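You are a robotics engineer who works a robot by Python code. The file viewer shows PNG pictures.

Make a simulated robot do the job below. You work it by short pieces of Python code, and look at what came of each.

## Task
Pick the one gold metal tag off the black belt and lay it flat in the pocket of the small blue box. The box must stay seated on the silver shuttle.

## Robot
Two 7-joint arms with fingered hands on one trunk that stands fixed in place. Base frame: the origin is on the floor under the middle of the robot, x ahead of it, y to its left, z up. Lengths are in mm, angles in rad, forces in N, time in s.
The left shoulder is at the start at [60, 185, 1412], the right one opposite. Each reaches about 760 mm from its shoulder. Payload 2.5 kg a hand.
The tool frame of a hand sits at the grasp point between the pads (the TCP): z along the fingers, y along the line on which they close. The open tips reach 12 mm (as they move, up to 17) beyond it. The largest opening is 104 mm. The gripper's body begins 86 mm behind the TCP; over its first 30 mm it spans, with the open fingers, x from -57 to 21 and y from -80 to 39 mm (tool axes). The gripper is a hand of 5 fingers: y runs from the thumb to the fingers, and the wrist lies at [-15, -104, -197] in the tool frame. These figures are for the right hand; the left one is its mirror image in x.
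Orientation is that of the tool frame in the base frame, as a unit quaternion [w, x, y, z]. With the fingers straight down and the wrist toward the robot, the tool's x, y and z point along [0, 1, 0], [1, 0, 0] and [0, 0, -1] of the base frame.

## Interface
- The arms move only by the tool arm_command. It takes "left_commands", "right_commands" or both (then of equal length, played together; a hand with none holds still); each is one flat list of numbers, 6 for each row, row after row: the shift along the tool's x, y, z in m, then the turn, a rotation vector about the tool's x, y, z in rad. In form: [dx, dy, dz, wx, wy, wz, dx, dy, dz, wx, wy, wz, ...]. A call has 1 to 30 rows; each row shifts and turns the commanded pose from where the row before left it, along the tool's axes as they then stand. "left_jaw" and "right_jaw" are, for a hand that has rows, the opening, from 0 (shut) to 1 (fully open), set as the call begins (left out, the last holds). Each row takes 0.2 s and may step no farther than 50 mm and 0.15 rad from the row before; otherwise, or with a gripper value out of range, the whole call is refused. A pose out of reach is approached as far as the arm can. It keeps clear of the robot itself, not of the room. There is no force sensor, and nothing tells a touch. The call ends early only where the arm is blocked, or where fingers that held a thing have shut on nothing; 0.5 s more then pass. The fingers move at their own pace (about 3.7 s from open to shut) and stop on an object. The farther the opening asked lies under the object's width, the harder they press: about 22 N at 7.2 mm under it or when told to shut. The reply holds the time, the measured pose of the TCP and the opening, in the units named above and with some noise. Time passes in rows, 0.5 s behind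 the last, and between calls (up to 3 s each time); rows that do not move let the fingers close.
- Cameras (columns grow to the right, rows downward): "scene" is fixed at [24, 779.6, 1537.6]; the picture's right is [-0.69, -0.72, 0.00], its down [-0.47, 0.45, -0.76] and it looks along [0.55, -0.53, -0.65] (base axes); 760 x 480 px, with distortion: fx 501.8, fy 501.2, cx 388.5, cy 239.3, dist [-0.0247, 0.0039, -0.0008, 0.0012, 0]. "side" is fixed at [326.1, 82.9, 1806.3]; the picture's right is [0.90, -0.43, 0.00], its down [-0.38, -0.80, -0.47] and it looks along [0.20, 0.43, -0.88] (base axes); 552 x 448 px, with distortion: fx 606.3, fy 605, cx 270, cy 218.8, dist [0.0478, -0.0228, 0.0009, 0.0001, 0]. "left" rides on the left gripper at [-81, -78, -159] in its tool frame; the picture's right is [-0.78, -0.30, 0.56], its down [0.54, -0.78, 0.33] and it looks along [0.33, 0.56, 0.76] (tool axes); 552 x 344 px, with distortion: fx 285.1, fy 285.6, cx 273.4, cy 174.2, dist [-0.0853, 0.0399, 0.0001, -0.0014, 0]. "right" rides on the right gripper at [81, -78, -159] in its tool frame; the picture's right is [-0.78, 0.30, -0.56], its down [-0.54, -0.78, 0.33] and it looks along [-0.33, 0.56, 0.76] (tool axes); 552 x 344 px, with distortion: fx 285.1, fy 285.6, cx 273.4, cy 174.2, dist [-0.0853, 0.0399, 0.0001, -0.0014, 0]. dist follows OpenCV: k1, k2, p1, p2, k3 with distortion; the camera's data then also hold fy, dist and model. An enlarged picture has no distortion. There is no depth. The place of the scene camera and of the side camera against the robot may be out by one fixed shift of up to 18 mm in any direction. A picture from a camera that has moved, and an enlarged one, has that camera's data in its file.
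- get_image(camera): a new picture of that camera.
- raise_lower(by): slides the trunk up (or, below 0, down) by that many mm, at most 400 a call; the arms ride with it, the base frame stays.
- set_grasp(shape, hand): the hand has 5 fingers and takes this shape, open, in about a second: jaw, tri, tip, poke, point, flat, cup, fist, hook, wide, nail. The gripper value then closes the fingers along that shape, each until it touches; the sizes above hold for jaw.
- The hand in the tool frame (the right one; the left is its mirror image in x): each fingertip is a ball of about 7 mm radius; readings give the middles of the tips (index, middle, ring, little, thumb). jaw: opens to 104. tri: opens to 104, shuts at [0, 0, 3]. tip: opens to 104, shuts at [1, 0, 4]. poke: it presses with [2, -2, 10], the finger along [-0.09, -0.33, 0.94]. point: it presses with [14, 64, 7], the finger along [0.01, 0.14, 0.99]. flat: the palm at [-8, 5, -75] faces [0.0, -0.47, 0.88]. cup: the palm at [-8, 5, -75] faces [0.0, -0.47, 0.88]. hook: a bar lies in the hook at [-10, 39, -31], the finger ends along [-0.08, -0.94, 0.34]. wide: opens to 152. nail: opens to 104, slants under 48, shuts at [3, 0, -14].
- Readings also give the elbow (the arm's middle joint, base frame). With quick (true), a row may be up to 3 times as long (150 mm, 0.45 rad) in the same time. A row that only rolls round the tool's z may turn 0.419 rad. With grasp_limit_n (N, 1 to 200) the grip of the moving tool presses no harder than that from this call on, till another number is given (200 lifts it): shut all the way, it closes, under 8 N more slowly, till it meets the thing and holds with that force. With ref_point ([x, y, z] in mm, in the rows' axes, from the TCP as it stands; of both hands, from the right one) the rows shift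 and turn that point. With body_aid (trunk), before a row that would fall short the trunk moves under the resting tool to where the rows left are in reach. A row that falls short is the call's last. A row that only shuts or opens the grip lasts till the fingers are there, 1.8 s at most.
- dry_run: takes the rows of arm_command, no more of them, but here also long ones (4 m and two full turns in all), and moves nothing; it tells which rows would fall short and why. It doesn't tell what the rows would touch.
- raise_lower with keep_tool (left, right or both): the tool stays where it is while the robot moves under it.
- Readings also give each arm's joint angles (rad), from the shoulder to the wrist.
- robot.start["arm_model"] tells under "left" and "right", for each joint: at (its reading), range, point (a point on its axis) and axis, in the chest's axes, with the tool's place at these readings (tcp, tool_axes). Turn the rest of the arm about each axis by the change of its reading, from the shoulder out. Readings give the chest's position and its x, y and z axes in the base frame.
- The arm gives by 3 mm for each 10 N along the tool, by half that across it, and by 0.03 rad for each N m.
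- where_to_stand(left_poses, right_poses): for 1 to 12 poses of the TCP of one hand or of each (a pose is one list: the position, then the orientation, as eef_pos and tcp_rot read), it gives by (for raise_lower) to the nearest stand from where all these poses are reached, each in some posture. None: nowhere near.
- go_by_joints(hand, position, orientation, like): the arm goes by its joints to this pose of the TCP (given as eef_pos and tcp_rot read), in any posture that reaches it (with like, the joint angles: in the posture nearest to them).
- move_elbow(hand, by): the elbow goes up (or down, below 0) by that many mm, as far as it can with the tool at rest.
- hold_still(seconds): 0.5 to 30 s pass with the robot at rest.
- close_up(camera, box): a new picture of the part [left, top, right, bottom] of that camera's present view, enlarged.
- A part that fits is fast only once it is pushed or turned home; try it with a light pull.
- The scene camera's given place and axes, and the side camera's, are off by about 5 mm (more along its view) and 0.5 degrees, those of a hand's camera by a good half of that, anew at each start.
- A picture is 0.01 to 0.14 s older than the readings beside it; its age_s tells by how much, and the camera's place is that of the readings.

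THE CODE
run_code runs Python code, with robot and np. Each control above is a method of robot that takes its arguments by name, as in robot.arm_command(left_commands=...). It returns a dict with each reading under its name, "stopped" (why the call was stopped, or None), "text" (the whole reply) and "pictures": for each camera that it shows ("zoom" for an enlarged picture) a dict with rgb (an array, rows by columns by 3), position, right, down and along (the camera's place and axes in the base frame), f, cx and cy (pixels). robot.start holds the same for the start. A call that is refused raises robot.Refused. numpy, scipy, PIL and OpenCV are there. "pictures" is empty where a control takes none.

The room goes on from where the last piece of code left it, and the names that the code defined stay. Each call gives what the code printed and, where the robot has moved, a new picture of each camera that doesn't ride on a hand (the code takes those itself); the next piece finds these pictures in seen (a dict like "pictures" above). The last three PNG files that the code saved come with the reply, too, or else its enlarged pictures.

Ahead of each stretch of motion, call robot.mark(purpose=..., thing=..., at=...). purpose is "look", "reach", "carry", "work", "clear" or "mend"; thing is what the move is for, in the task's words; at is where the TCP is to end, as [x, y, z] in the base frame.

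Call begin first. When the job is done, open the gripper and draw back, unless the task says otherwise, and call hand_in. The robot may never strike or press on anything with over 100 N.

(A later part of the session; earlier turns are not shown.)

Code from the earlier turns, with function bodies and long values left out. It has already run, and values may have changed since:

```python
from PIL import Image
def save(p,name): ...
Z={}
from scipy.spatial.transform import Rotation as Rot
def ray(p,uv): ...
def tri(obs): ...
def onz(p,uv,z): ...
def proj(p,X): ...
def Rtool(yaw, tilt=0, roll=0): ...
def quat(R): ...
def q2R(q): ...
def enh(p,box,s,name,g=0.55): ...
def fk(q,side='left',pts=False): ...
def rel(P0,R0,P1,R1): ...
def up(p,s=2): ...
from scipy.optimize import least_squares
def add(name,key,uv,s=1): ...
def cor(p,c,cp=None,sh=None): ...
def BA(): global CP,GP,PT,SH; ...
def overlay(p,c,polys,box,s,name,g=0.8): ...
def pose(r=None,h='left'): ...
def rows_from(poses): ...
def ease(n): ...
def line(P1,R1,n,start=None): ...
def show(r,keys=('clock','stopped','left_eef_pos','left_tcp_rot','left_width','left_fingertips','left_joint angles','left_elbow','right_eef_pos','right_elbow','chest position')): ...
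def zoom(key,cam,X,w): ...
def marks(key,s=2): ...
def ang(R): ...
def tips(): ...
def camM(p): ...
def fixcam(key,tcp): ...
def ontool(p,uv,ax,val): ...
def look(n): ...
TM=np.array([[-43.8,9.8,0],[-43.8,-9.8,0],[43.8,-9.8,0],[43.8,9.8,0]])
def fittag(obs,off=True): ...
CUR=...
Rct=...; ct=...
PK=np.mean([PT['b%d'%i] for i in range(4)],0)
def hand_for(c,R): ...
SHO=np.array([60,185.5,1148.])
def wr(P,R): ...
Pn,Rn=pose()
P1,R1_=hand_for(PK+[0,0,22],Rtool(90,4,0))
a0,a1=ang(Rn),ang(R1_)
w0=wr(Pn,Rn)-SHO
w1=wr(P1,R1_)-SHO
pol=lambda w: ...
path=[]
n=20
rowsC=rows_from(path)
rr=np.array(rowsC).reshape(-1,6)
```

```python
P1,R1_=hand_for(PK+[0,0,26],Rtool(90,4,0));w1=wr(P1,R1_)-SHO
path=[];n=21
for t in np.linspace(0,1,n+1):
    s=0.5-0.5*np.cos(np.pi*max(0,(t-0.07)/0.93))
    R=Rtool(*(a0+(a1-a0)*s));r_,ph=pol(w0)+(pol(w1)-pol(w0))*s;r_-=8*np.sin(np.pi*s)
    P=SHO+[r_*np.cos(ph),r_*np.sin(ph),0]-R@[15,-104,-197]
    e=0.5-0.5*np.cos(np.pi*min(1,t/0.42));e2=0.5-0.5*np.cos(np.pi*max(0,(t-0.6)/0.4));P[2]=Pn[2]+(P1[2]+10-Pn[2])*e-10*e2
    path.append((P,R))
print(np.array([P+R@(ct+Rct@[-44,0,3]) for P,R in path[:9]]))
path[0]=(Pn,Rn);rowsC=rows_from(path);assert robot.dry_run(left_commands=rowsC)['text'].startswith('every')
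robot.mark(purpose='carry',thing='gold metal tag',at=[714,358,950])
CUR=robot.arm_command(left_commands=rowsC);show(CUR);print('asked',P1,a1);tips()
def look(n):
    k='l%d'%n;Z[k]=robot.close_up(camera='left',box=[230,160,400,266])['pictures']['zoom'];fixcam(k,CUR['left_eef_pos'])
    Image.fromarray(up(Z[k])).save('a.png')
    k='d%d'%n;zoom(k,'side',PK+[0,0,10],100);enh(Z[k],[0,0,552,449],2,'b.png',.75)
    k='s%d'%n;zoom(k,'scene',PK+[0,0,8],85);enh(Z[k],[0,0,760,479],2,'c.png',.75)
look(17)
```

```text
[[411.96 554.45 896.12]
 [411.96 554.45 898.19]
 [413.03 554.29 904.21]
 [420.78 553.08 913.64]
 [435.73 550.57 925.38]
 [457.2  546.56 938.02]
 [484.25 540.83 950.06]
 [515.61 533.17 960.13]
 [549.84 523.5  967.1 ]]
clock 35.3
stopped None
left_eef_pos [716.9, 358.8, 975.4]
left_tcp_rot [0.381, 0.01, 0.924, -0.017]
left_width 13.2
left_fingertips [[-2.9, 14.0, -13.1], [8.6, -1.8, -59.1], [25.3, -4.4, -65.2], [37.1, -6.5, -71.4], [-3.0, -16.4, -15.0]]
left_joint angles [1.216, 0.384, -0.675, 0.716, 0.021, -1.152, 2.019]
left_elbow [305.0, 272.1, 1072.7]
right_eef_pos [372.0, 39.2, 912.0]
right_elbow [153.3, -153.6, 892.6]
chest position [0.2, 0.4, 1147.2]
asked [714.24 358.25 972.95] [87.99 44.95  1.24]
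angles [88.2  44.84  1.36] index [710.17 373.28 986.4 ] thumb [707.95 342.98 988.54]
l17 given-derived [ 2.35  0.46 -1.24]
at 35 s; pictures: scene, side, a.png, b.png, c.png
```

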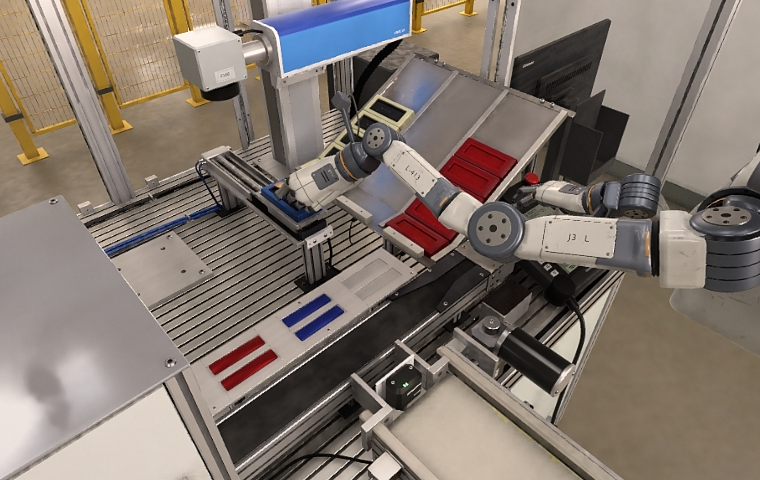

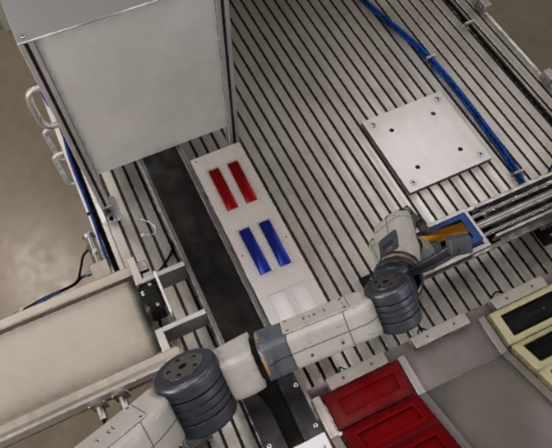

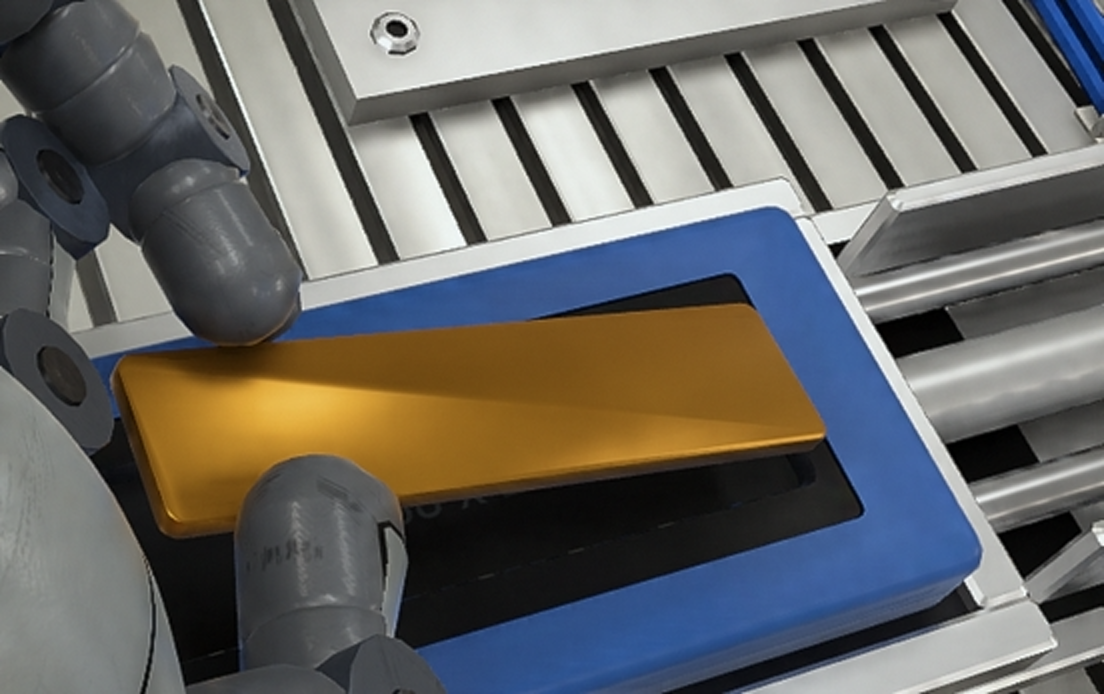

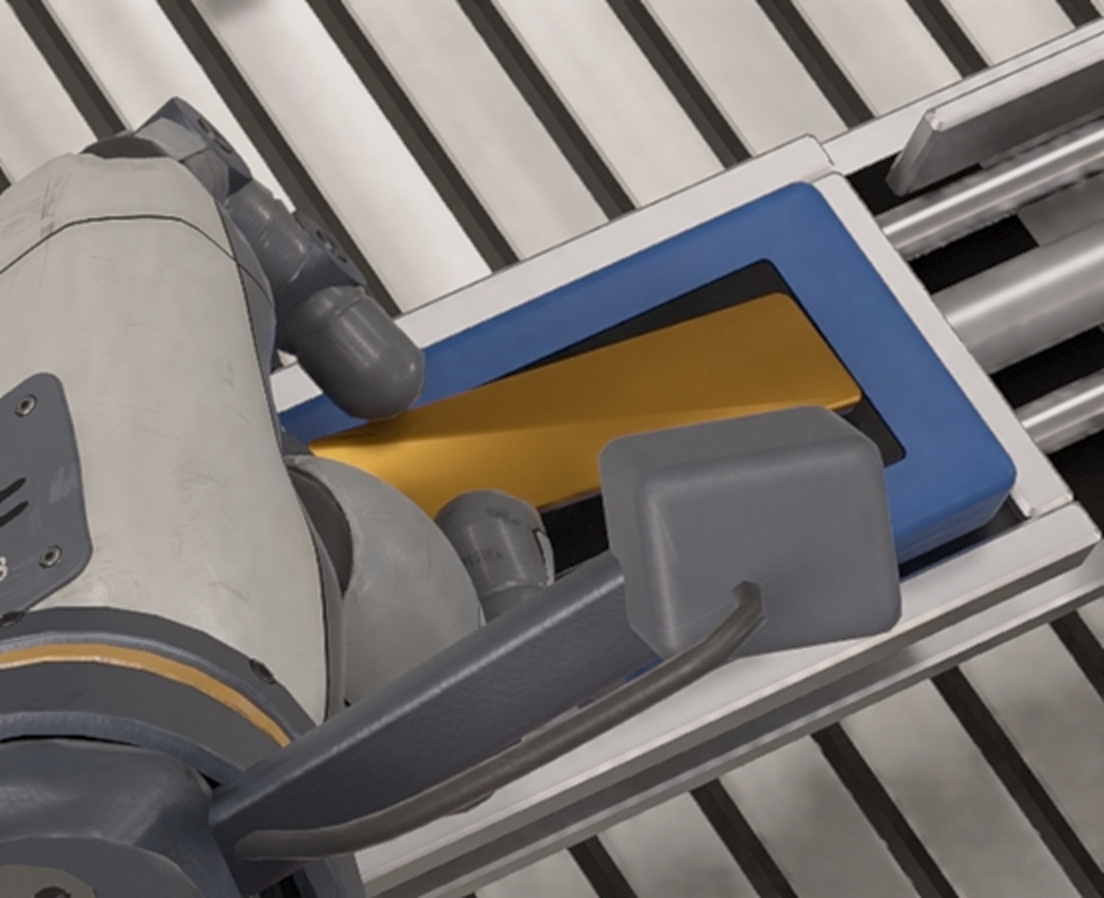

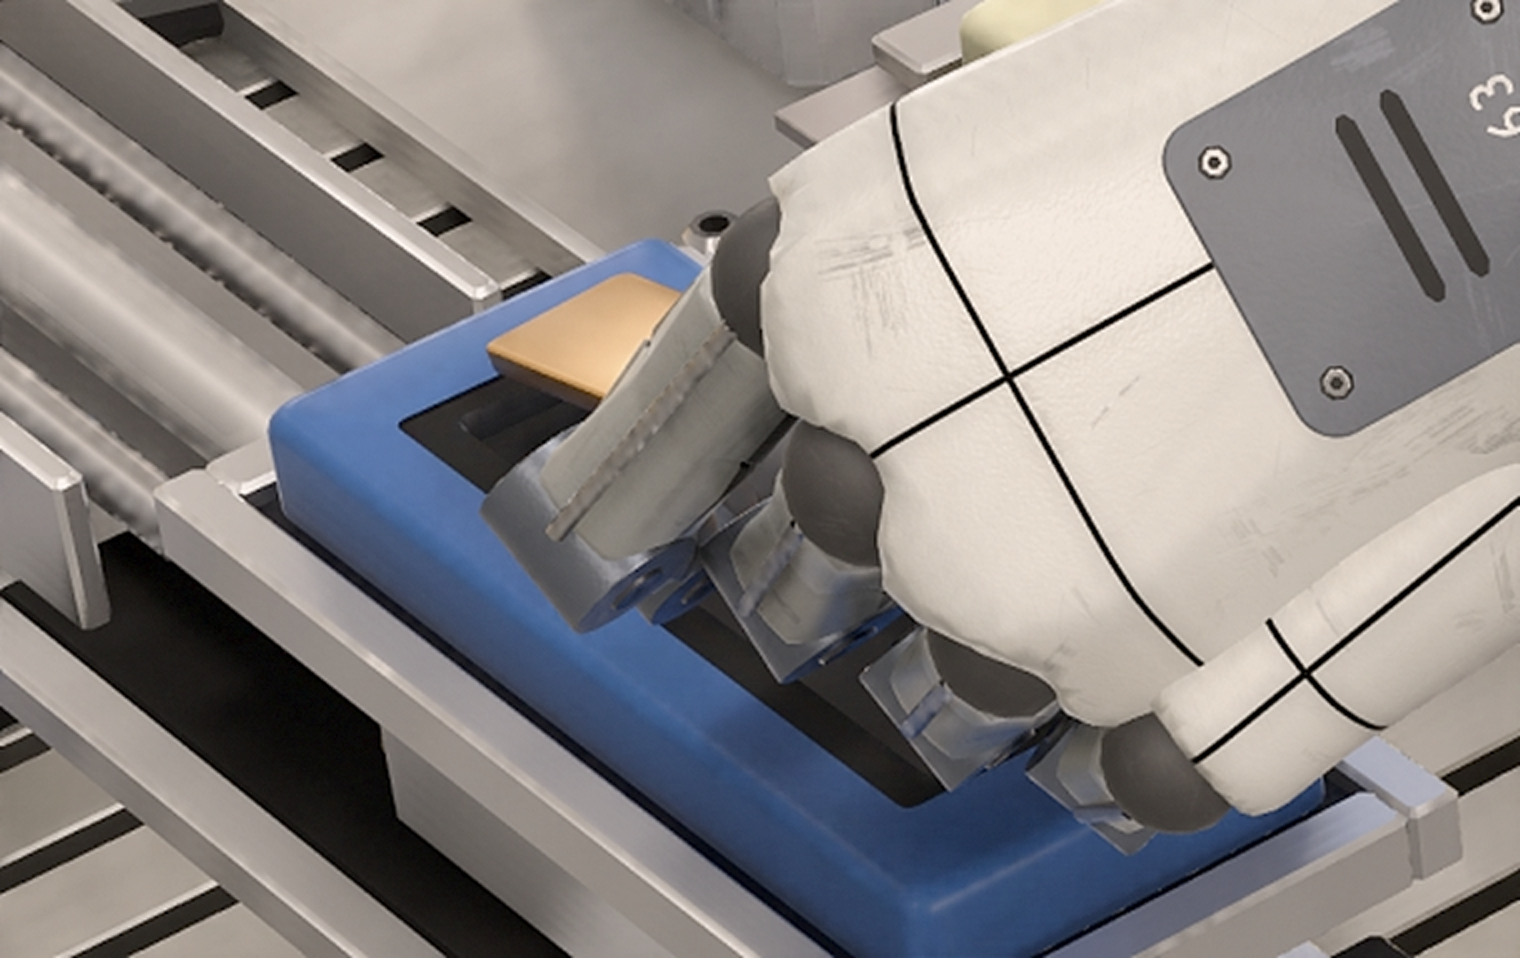

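```python
px=lambda uv:(np.array(uv,float)+.5)/2-.5
q=cor(Z['db2'],'d')
POC=np.array([onz(q,(np.array(uv)+.5)/2.5-.5+[50,70],PK[2]) for uv in [(880,92),(1003,275),(258,617),(135,425)]]);print('pocket rim',POC,POC.mean(0))
print('insert',np.array([onz(q,(np.array(uv)+.5)/2.5-.5+[50,70],PK[2]) for uv in [(872,37),(1061,304),(265,673),(83,392)]]))
def fit2(tobs,bobs,prior=None):
    Pn,Rn=pose();keys=list(tobs)
    def res(x):
        c,R=x[:3],Rtool(*x[3:6]);r=[]
        for j,k in enumerate(keys):
            q=cor(Z[k],k[0]);o=x[6+3*j:9+3*j]
            for i,uv in tobs[k].items(): r+=list((proj(q,c+R@TM[i]+o)-px(uv))/1.2)
            for i,uv in bobs[k].items(): r+=list((proj(q,PT['b%d'%i]+o)-px(uv))/1.0)
            r+=list(o/(2.0 if k[0]=='l' else .3))
        return np.array(r)
    o=least_squares(res,np.r_[PK+[0,0,15],90,-10,0,np.zeros(3*len(keys))]);c,R=o.x[:3],Rtool(*o.x[3:6])
    sd=np.sqrt(np.diag(np.linalg.inv(o.jac.T@o.jac)))
    print('tag-pocket',c-PK,'ang',o.x[3:6],'sd',sd[:6],'offs',o.x[6:],'cost',round(2*o.cost,1));print(np.array([c+R@m for m in TM])-PK)
    print('in tool',Rn.T@(c+o.x[6:9]-Pn),np.degrees(Rot.from_matrix(Rn.T@R).as_rotvec()))
    return c,R,o.x[6:9]
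c17,R17,o17=fit2({'l17':{0:(752,303),1:(829,433),2:(175,524),3:(115,356)},'d17':{0:(787,290),1:(864,397)},'s17':{0:(483,346),1:(629,272)}},
     {'l17':{0:(735,272),1:(866,516)},'d17':{0:(770,258),1:(908,456)},'s17':{0:(397,425),3:(905,809)}})
Pn,Rn=pose()
c2,Rc2=Rn.T@(c17+o17-Pn),Rn.T@R17
D=Rc2@Rct.T;print('pivot axis',np.degrees(Rot.from_matrix(D).as_rotvec()))
A=np.eye(3)-D;b=c2-D@ct;pv=np.linalg.lstsq(A[:,[0,2]],b-A[:,1]*-1.0,rcond=None)[0];pv=np.array([pv[0],-1,pv[1]]);print('pivot in tool',pv,'in tag',Rc2.T@(pv-c2))
q=cor(Z['s17'],'s');q['position']=q['position']+o17
for n,uv,x in [('mid PIP',(850,645),17.5),('ring PIP',(1010,755),35),('idx PIP',(640,585),4)]: print(n,ontool(q,px(uv),0,x))
print('mid PIP from hand cam',ontool(cor(Z['l17'],'l'),px((60,175)),0,0.6))
for n,a,b in [('box near corner',(392,303),(75,203)),('frame near',(408,357),(30,205)),('black block',(417,408),(2,238))]: print(n,tri([(cor(Z['sb'],'s'),a),(cor(Z['db'],'d'),b)]))
```

```text
pocket rim [[783.06 371.35 951.57]
 [782.48 347.48 951.57]
 [690.7  347.22 951.57]
 [690.84 371.5  951.57]] [736.77 359.39 951.57]
insert [[786.03 377.3  951.57]
 [786.04 342.02 951.57]
 [687.98 341.51 951.57]
 [687.95 377.11 951.57]]
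tag-pocket [ 0.17 -0.37 21.5 ] ang [ 90.14 -14.66   3.31] sd [0.27 0.26 0.54 0.35 0.56 0.74] offs [ 1.7  -0.32  0.4   0.11  0.1   0.08 -0.05 -0.04 -0.04] cost 9.3
[[ 42.52   8.87   9.87]
 [ 42.57 -10.69  11.  ]
 [-42.19  -9.62  33.13]
 [-42.23   9.95  32.  ]]
in tool [-14.16   0.6   16.79] [ 1.44 59.41 -2.49]
pivot axis [ 2.82 18.43 -2.54]
pivot in tool [-4.83 -1.   -1.24] in tag [20.3  -1.16 -1.09]
mid PIP [17.5  13.41 -1.72]
ring PIP [35.   -0.11  6.85]
idx PIP [  4.    37.59 -18.87]
mid PIP from hand cam [  0.6   21.97 -34.22]
box near corner (array([673.35, 385.24, 952.03]), array([1.4, 1.4]))
frame near (array([660.4 , 392.43, 943.33]), array([1.19, 1.19]))
black block (array([654.37, 393.39, 925.34]), array([0.95, 0.95]))
at 35 s; pictures: none, as the robot has not moved
```

```python
Pn,Rn=pose();a0=ang(Rn);pt=np.array([27.1,-1.2,1.0]);pv=c2+Rc2@pt
Q0=Pn+Rn@pv;Q1=POC.mean(0)+Rtool(90,0,0)@pt+o17
a1=np.array([a0[0]-0.14,39.5,-1.6]);Rf=Rtool(*a1)
mid=np.mean([CUR['left_fingertips'][0],CUR['left_fingertips'][4]],0)
Q1[2]=PK[2]+o17[2]+8.3-(Rf@(mid-pv))[2];print(pv,Q1-Q0)
path=[];n=8
for s,t in zip(ease(n),np.linspace(0,1,n+1)):
    f=min(1,t/0.35);w=np.array([f,s,f]);R=Rtool(*(a0+(a1-a0)*w));Q=Q0+(Q1-Q0)*[f,f,s];path.append((Q-R@pv,R))
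path[0]=(Pn,Rn);rows=rows_from(path);print(path[-1][0],np.linalg.norm(wr(*path[-1])-SHO))
assert robot.dry_run(left_commands=rows)['text'].startswith('every')
robot.mark(purpose='carry',thing='gold metal tag',at=[float(x) for x in path[-1][0]])
CUR=robot.arm_command(left_commands=rows);show(CUR);tips();look(18);enh(Z['l18'],[0,0,552,347],2,'a.png',.6)
```

```text
[ 0.42 -1.29 -6.03] [ -0.95   0.12 -27.48]
[715.57 359.14 947.58] 523.4550746340376
clock 37.4
stopped None
left_eef_pos [713.8, 359.5, 947.7]
left_tcp_rot [0.342, 0.021, 0.94, 0.005]
left_width 13.3
left_fingertips [[-4.2, 13.3, -12.9], [8.6, -1.8, -59.1], [25.3, -4.4, -65.2], [37.1, -6.5, -71.4], [-3.8, -16.4, -15.5]]
left_joint angles [1.248, 0.318, -0.705, 0.548, -0.012, -1.107, 1.984]
left_elbow [309.6, 253.9, 1078.3]
right_eef_pos [371.6, 39.2, 912.2]
right_elbow [153.3, -153.6, 892.6]
chest position [-0.2, 0.3, 1147.3]
angles [87.94 39.96 -1.36] index [709.21 372.67 960.6 ] thumb [706.16 343.03 961.63]
l18 given-derived [ 1.05 -0.35 -0.99]
at 37 s; pictures: scene, side, b.png, c.png, a.png
```

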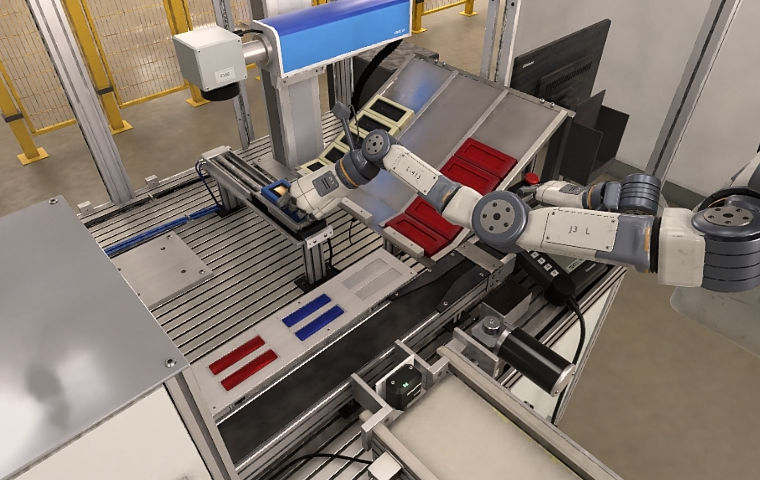

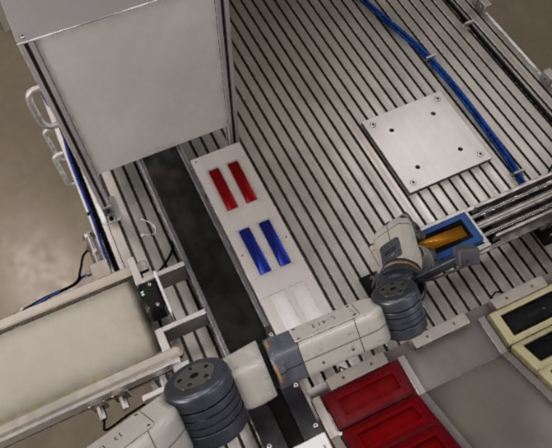

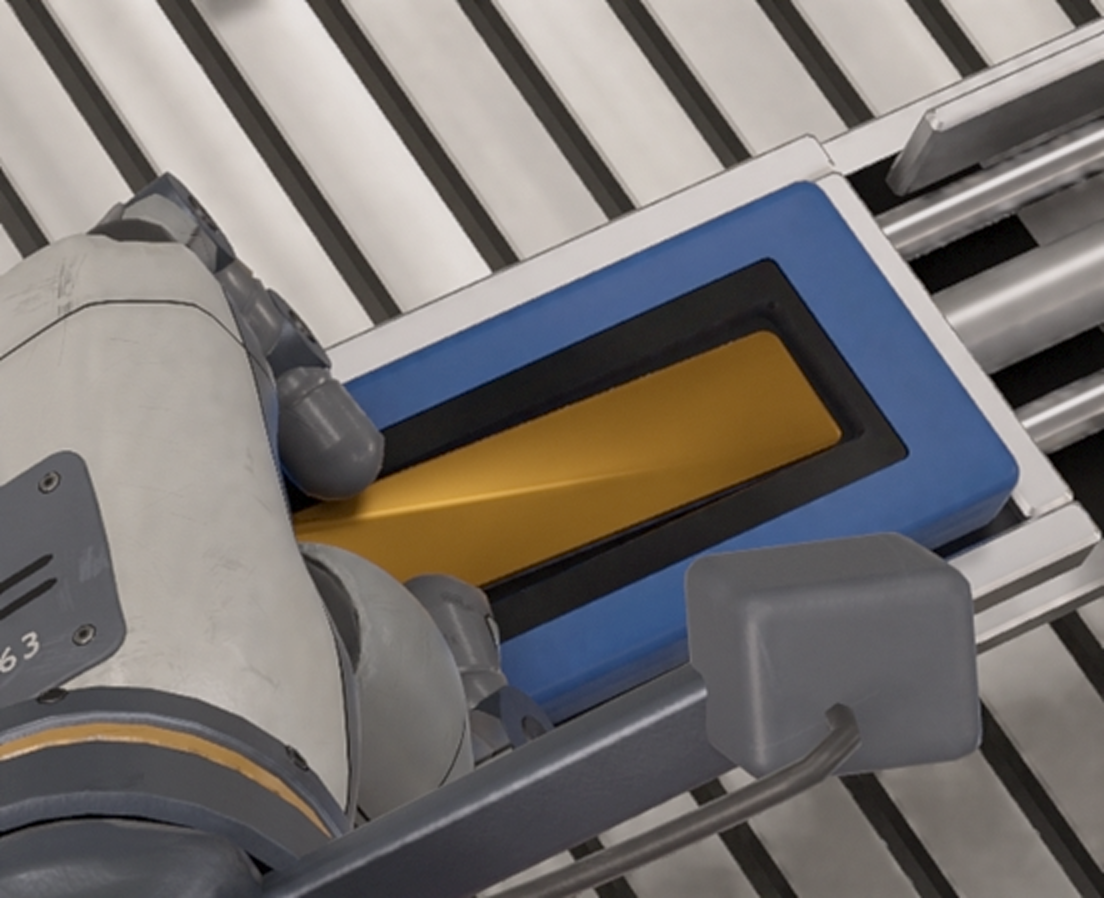

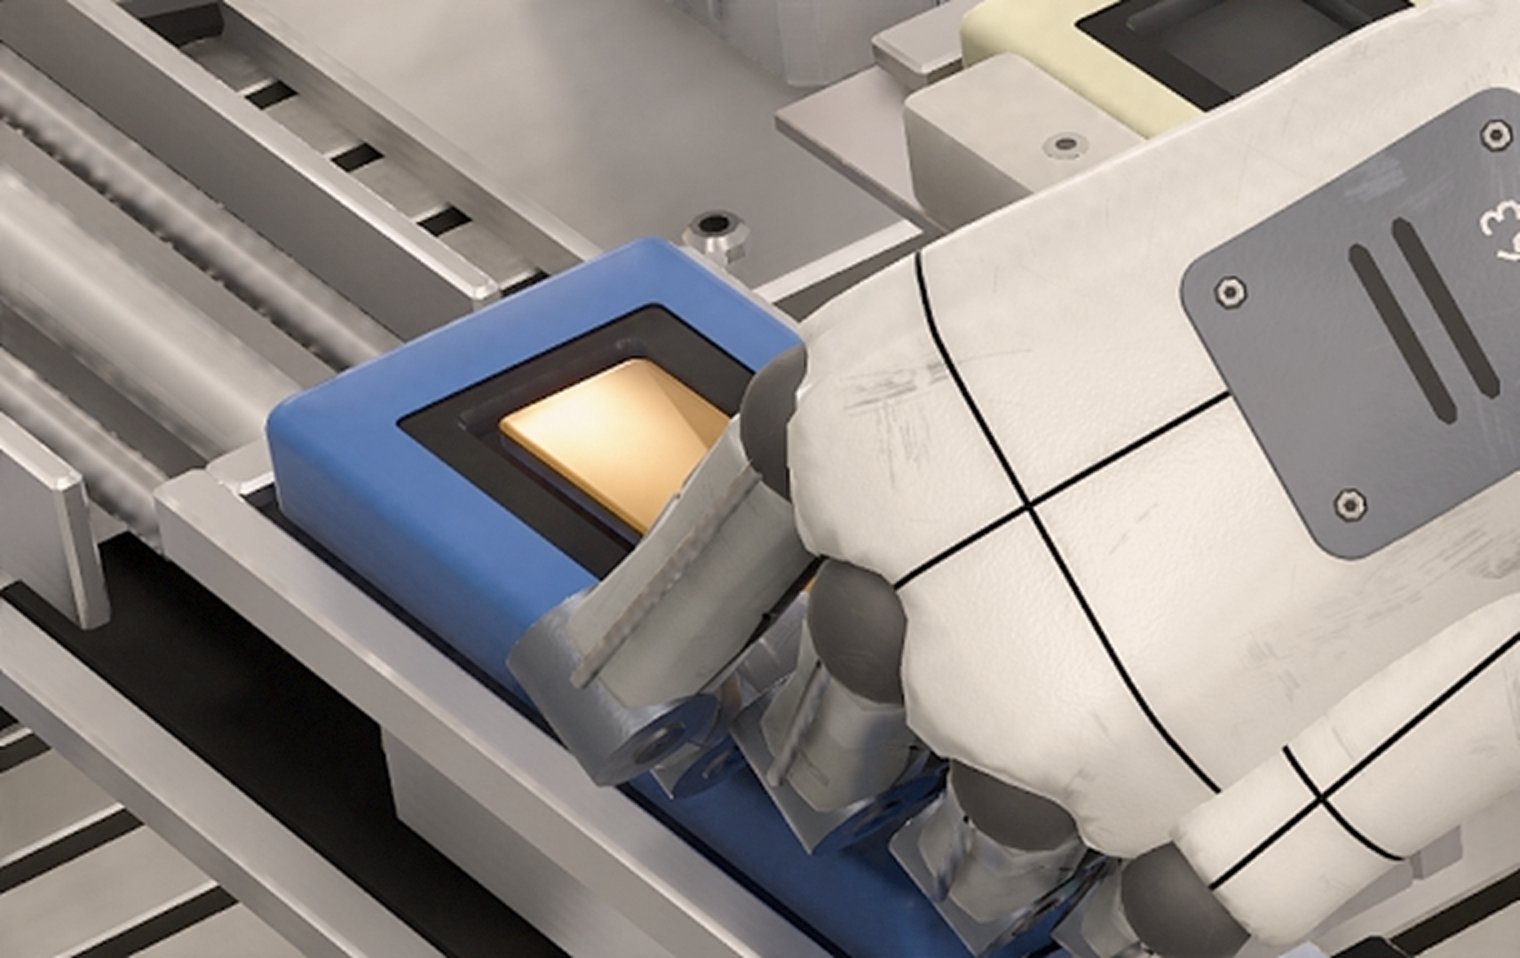

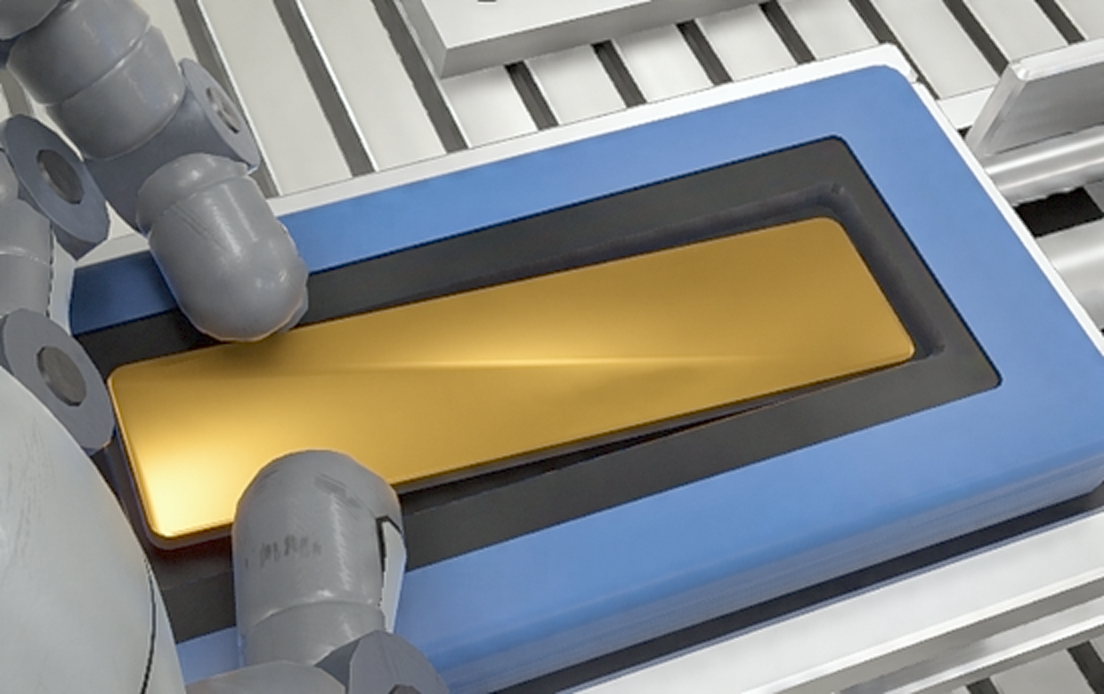

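```python
c18,R18,o18=fit2({'l18':{0:(836,214),1:(918,353),2:(155,540),3:(106,370)},'d18':{0:(773,328),1:(843,438)},'s18':{0:(496,421),1:(639,356)}},
     {'l18':{0:(841,134),1:(1004,385)},'d18':{0:(772,257),1:(910,455)},'s18':{0:(395,423),1:(654,302)}})
print('bottom corners',np.array([c18+R18@(m*[44/43.8,10/9.8,1]+[0,0,3.5]) for m in TM])-PK);print('rim',POC-PK)
overlay(Z['l18'],'l',[(POC+o18,(0,255,0)),(np.array([c18+o18+R18@m for m in TM]),(255,0,0))],[0,40,552,330],2.5,'a.png',.5);
```

```text
tag-pocket [-0.75  0.13  0.91] ang [88.04 -2.76  0.19] sd [0.25 0.38 0.79 0.46 0.94 0.89] offs [ 0.56 -0.38 -0.74  0.27  0.06  0.16  0.24  0.15  0.18] cost 11.5
[[ 43.31   8.42  -1.23]
 [ 42.64 -11.16  -1.17]
 [-44.81  -8.16   3.05]
 [-44.14  11.43   2.98]]
in tool [-20.16   0.54  11.64] [ 1.47 42.72 -0.61]
bottom corners [[ 43.35   8.61  -4.74]
 [ 42.66 -11.38  -4.67]
 [-45.18  -8.36  -0.44]
 [-44.5   11.63  -0.5 ]]
rim [[ 46.15  11.98   0.  ]
 [ 45.56 -11.88   0.  ]
 [-46.22 -12.14   0.  ]
 [-46.08  12.14   0.  ]]
at 37 s; pictures: a.png
```

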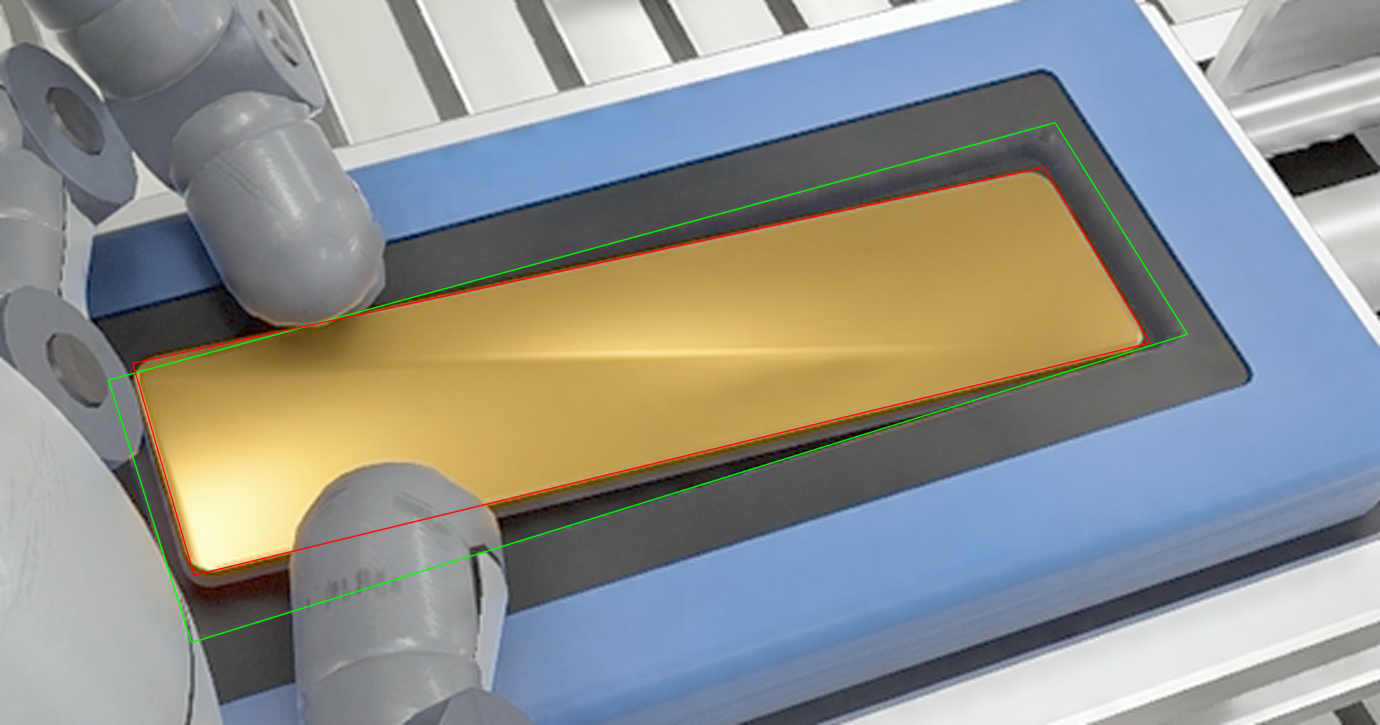

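```python
Pn,Rn=pose();a=ang(Rn);R1_=Rtool(a[0]+1.4,a[1],a[2]);P1=Pn+Rn@pv+[0.8,-1.2,0]-R1_@pv
CUR=robot.arm_command(left_commands=rows_from(line(P1,R1_,2)));show(CUR);tips()
P2,R2=pose();mv=P2+R2@pv-(Pn+Rn@pv);print('pinch moved',mv)
if -2.6<mv[1]<-0.2 and -0.3<mv[0]<2.3:
    robot.mark(purpose='clear',thing='gold metal tag',at=[640,360,1030])
    CUR=robot.arm_command(left_commands=[0.0]*6,left_jaw=0.29);show(CUR);tips()
look(19);enh(Z['l19'],[0,0,552,347],2,'a.png',.6)
```

```text
clock 38.1
stopped None
left_eef_pos [715.3, 359.0, 949.4]
left_tcp_rot [0.34, 0.011, 0.94, 0.013]
left_width 12.6
left_fingertips [[-3.2, 14.7, -11.5], [8.6, -1.8, -59.1], [25.3, -4.4, -65.2], [37.1, -6.5, -71.4], [-3.8, -16.4, -15.5]]
left_joint angles [1.276, 0.288, -0.714, 0.483, -0.031, -1.1, 2.004]
left_elbow [314.5, 250.2, 1085.5]
right_eef_pos [371.6, 39.1, 912.1]
right_elbow [153.3, -153.6, 892.6]
chest position [-0.3, 0.3, 1147.3]
angles [89.32 39.76 -1.83] index [710.58 373.4  960.75] thumb [708.11 342.23 963.21]
pinch moved [ 1.55 -0.64  1.7 ]
clock 39.4
stopped None
left_eef_pos [715.7, 358.9, 948.6]
left_tcp_rot [0.34, 0.01, 0.94, 0.011]
left_width 33.7
left_fingertips [[-2.0, 20.7, -15.6], [9.4, -4.3, -49.3], [25.1, -7.5, -55.7], [36.6, -7.6, -64.2], [-3.1, -21.8, -16.2]]
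left_joint angles [1.278, 0.286, -0.712, 0.48, -0.028, -1.1, 2.005]
left_elbow [314.5, 250.2, 1085.5]
right_eef_pos [371.6, 39.2, 912.2]
right_elbow [153.3, -153.6, 892.6]
chest position [-0.2, 0.2, 1147.2]
angles [89.35 39.76 -1.58] index [707.49 379.32 962.44] thumb [707.47 336.8  962.43]
l19 given-derived [ 1.72  0.5  -0.96]
at 39 s; pictures: scene, side, b.png, c.png, a.png
```

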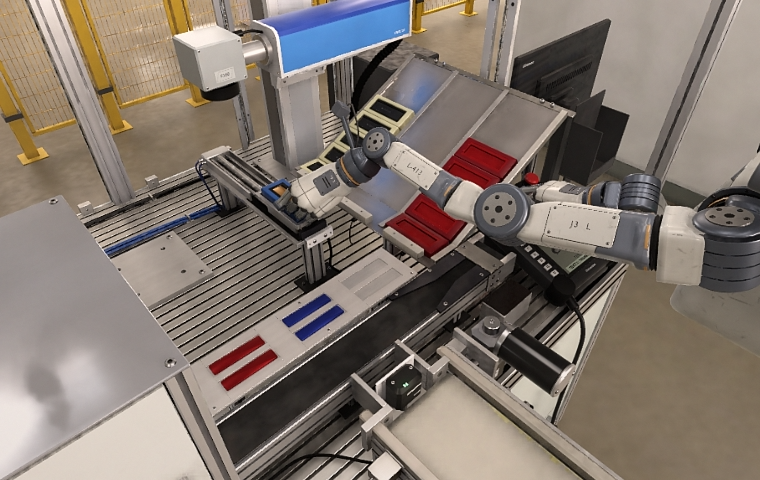

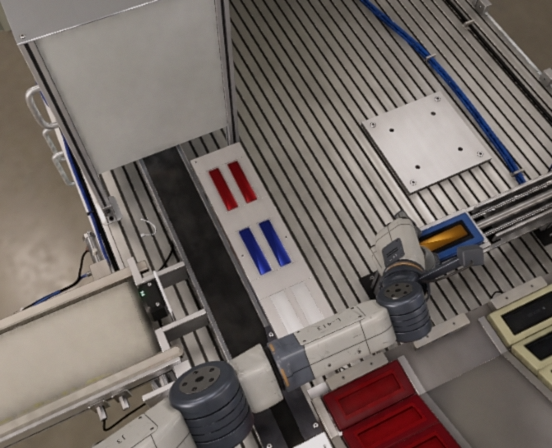

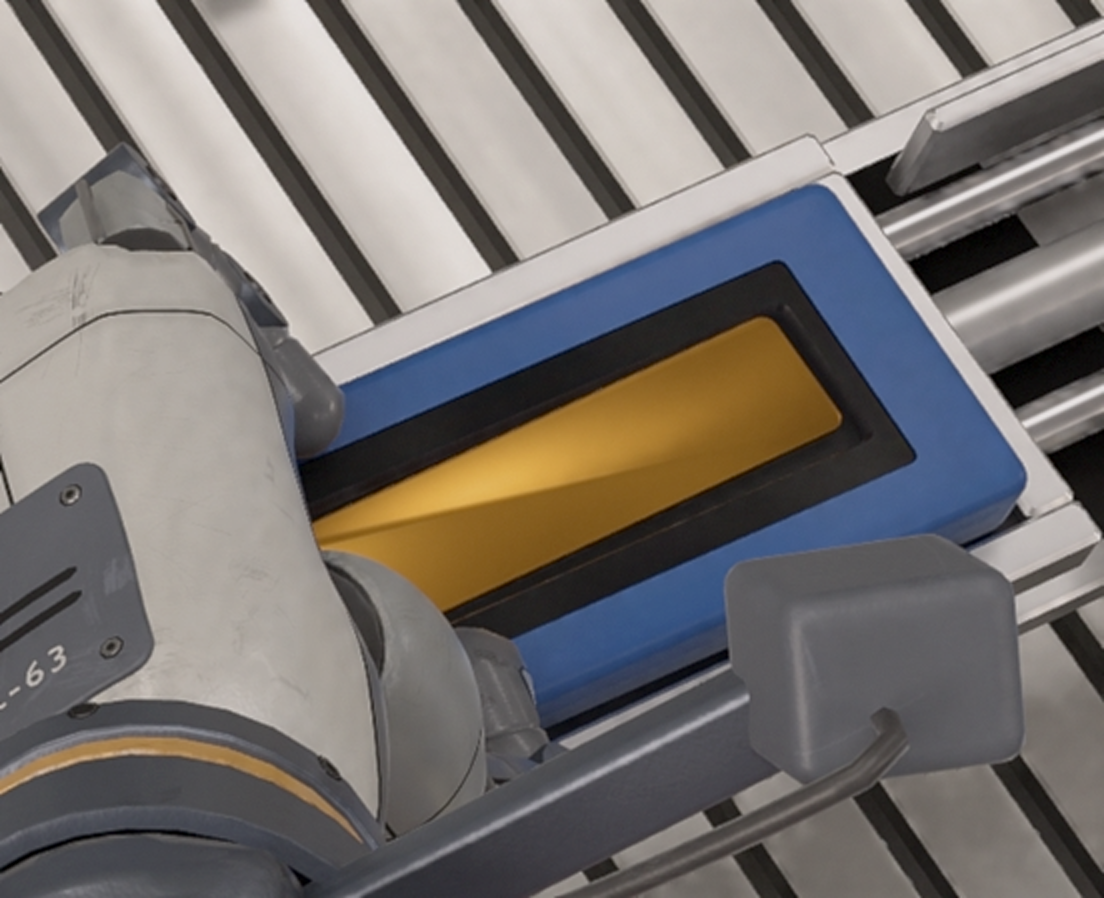

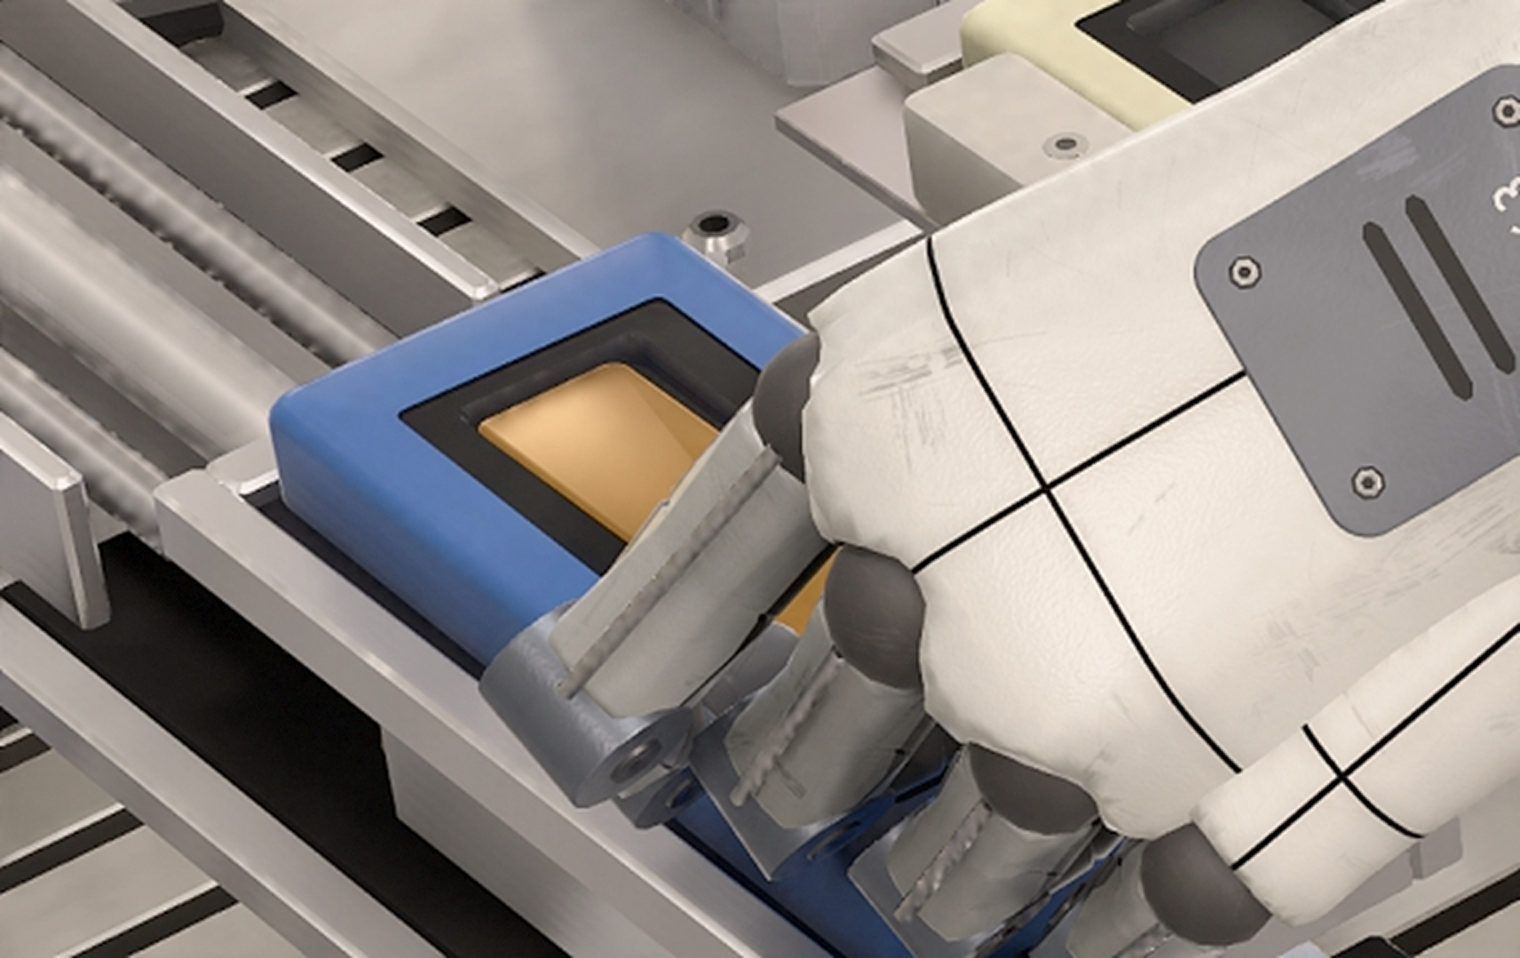

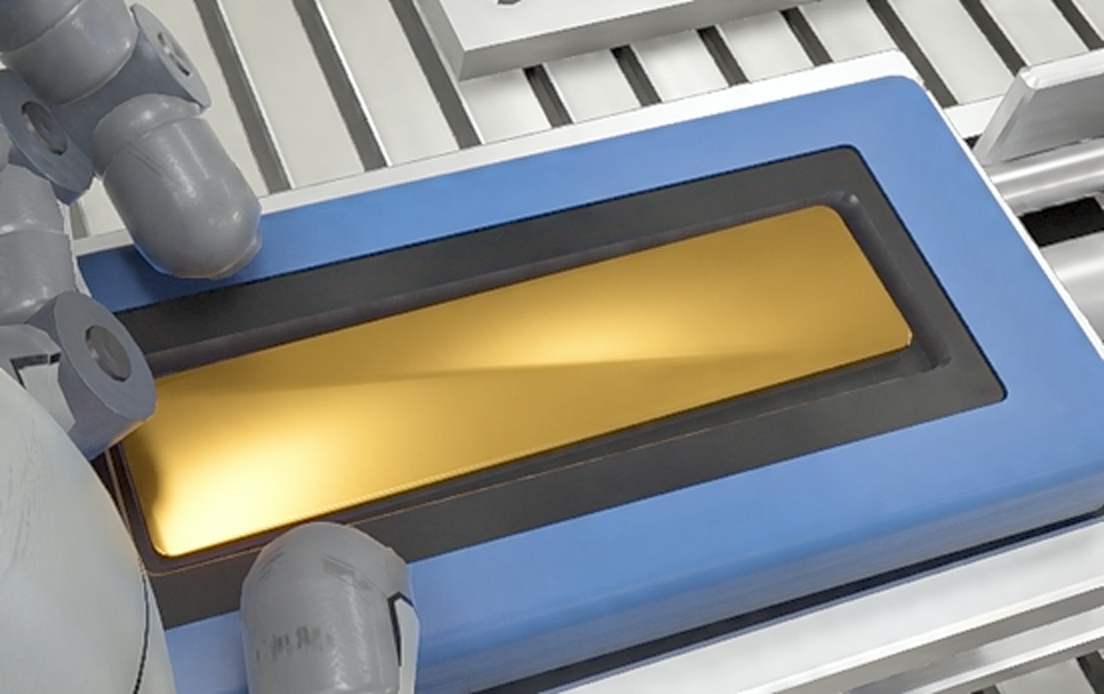

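```python
Pn,Rn=pose()
offs=[(0,0,0),(-.5,0,5),(-2,0,17),(-7,1,35),(-19,4,55),(-39,10,73),(-64,18,87),(-89,26,95),(-108,32,99),(-118,35,100),(-120,36,100)]
rows=rows_from([(Pn+o,Rn) for o in offs]);assert robot.dry_run(left_commands=rows)['text'].startswith('every')
robot.mark(purpose='clear',thing='gold metal tag',at=[float(x) for x in Pn+offs[-1]])
CUR=robot.arm_command(left_commands=rows,left_jaw=0.8);show(CUR)
Z['sE']=robot.close_up(camera='scene',box=[235,165,355,245])['pictures']['zoom']
Z['dE']=robot.close_up(camera='side',box=[380,200,500,295])['pictures']['zoom']
Image.fromarray(np.hstack([up(Z['sb'],1),up(Z['sE'],1)])).save('a.png');enh(Z['dE'],[0,0,552,449],2,'b.png',.7)
zoom('lE','left',PK,150);enh(Z['lE'],[0,0,552,347],2,'c.png',.7)
```

```text
clock 41.7
stopped None
left_eef_pos [596.5, 393.5, 1045.8]
left_tcp_rot [0.339, 0.01, 0.941, 0.011]
left_width 82.9
left_fingertips [[-0.1, 48.8, 4.3], [9.2, -3.7, -47.4], [25.6, -7.3, -54.7], [36.2, -9.2, -61.6], [-0.3, -49.5, 2.8]]
left_joint angles [1.019, 0.747, -0.531, 1.524, 0.176, -1.698, 1.876]
left_elbow [243.7, 361.8, 1054.2]
right_eef_pos [371.9, 39.3, 912.0]
right_elbow [153.3, -153.6, 892.6]
chest position [0.2, 0.5, 1147.8]
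at 42 s; pictures: scene, side, a.png, b.png, c.png
```

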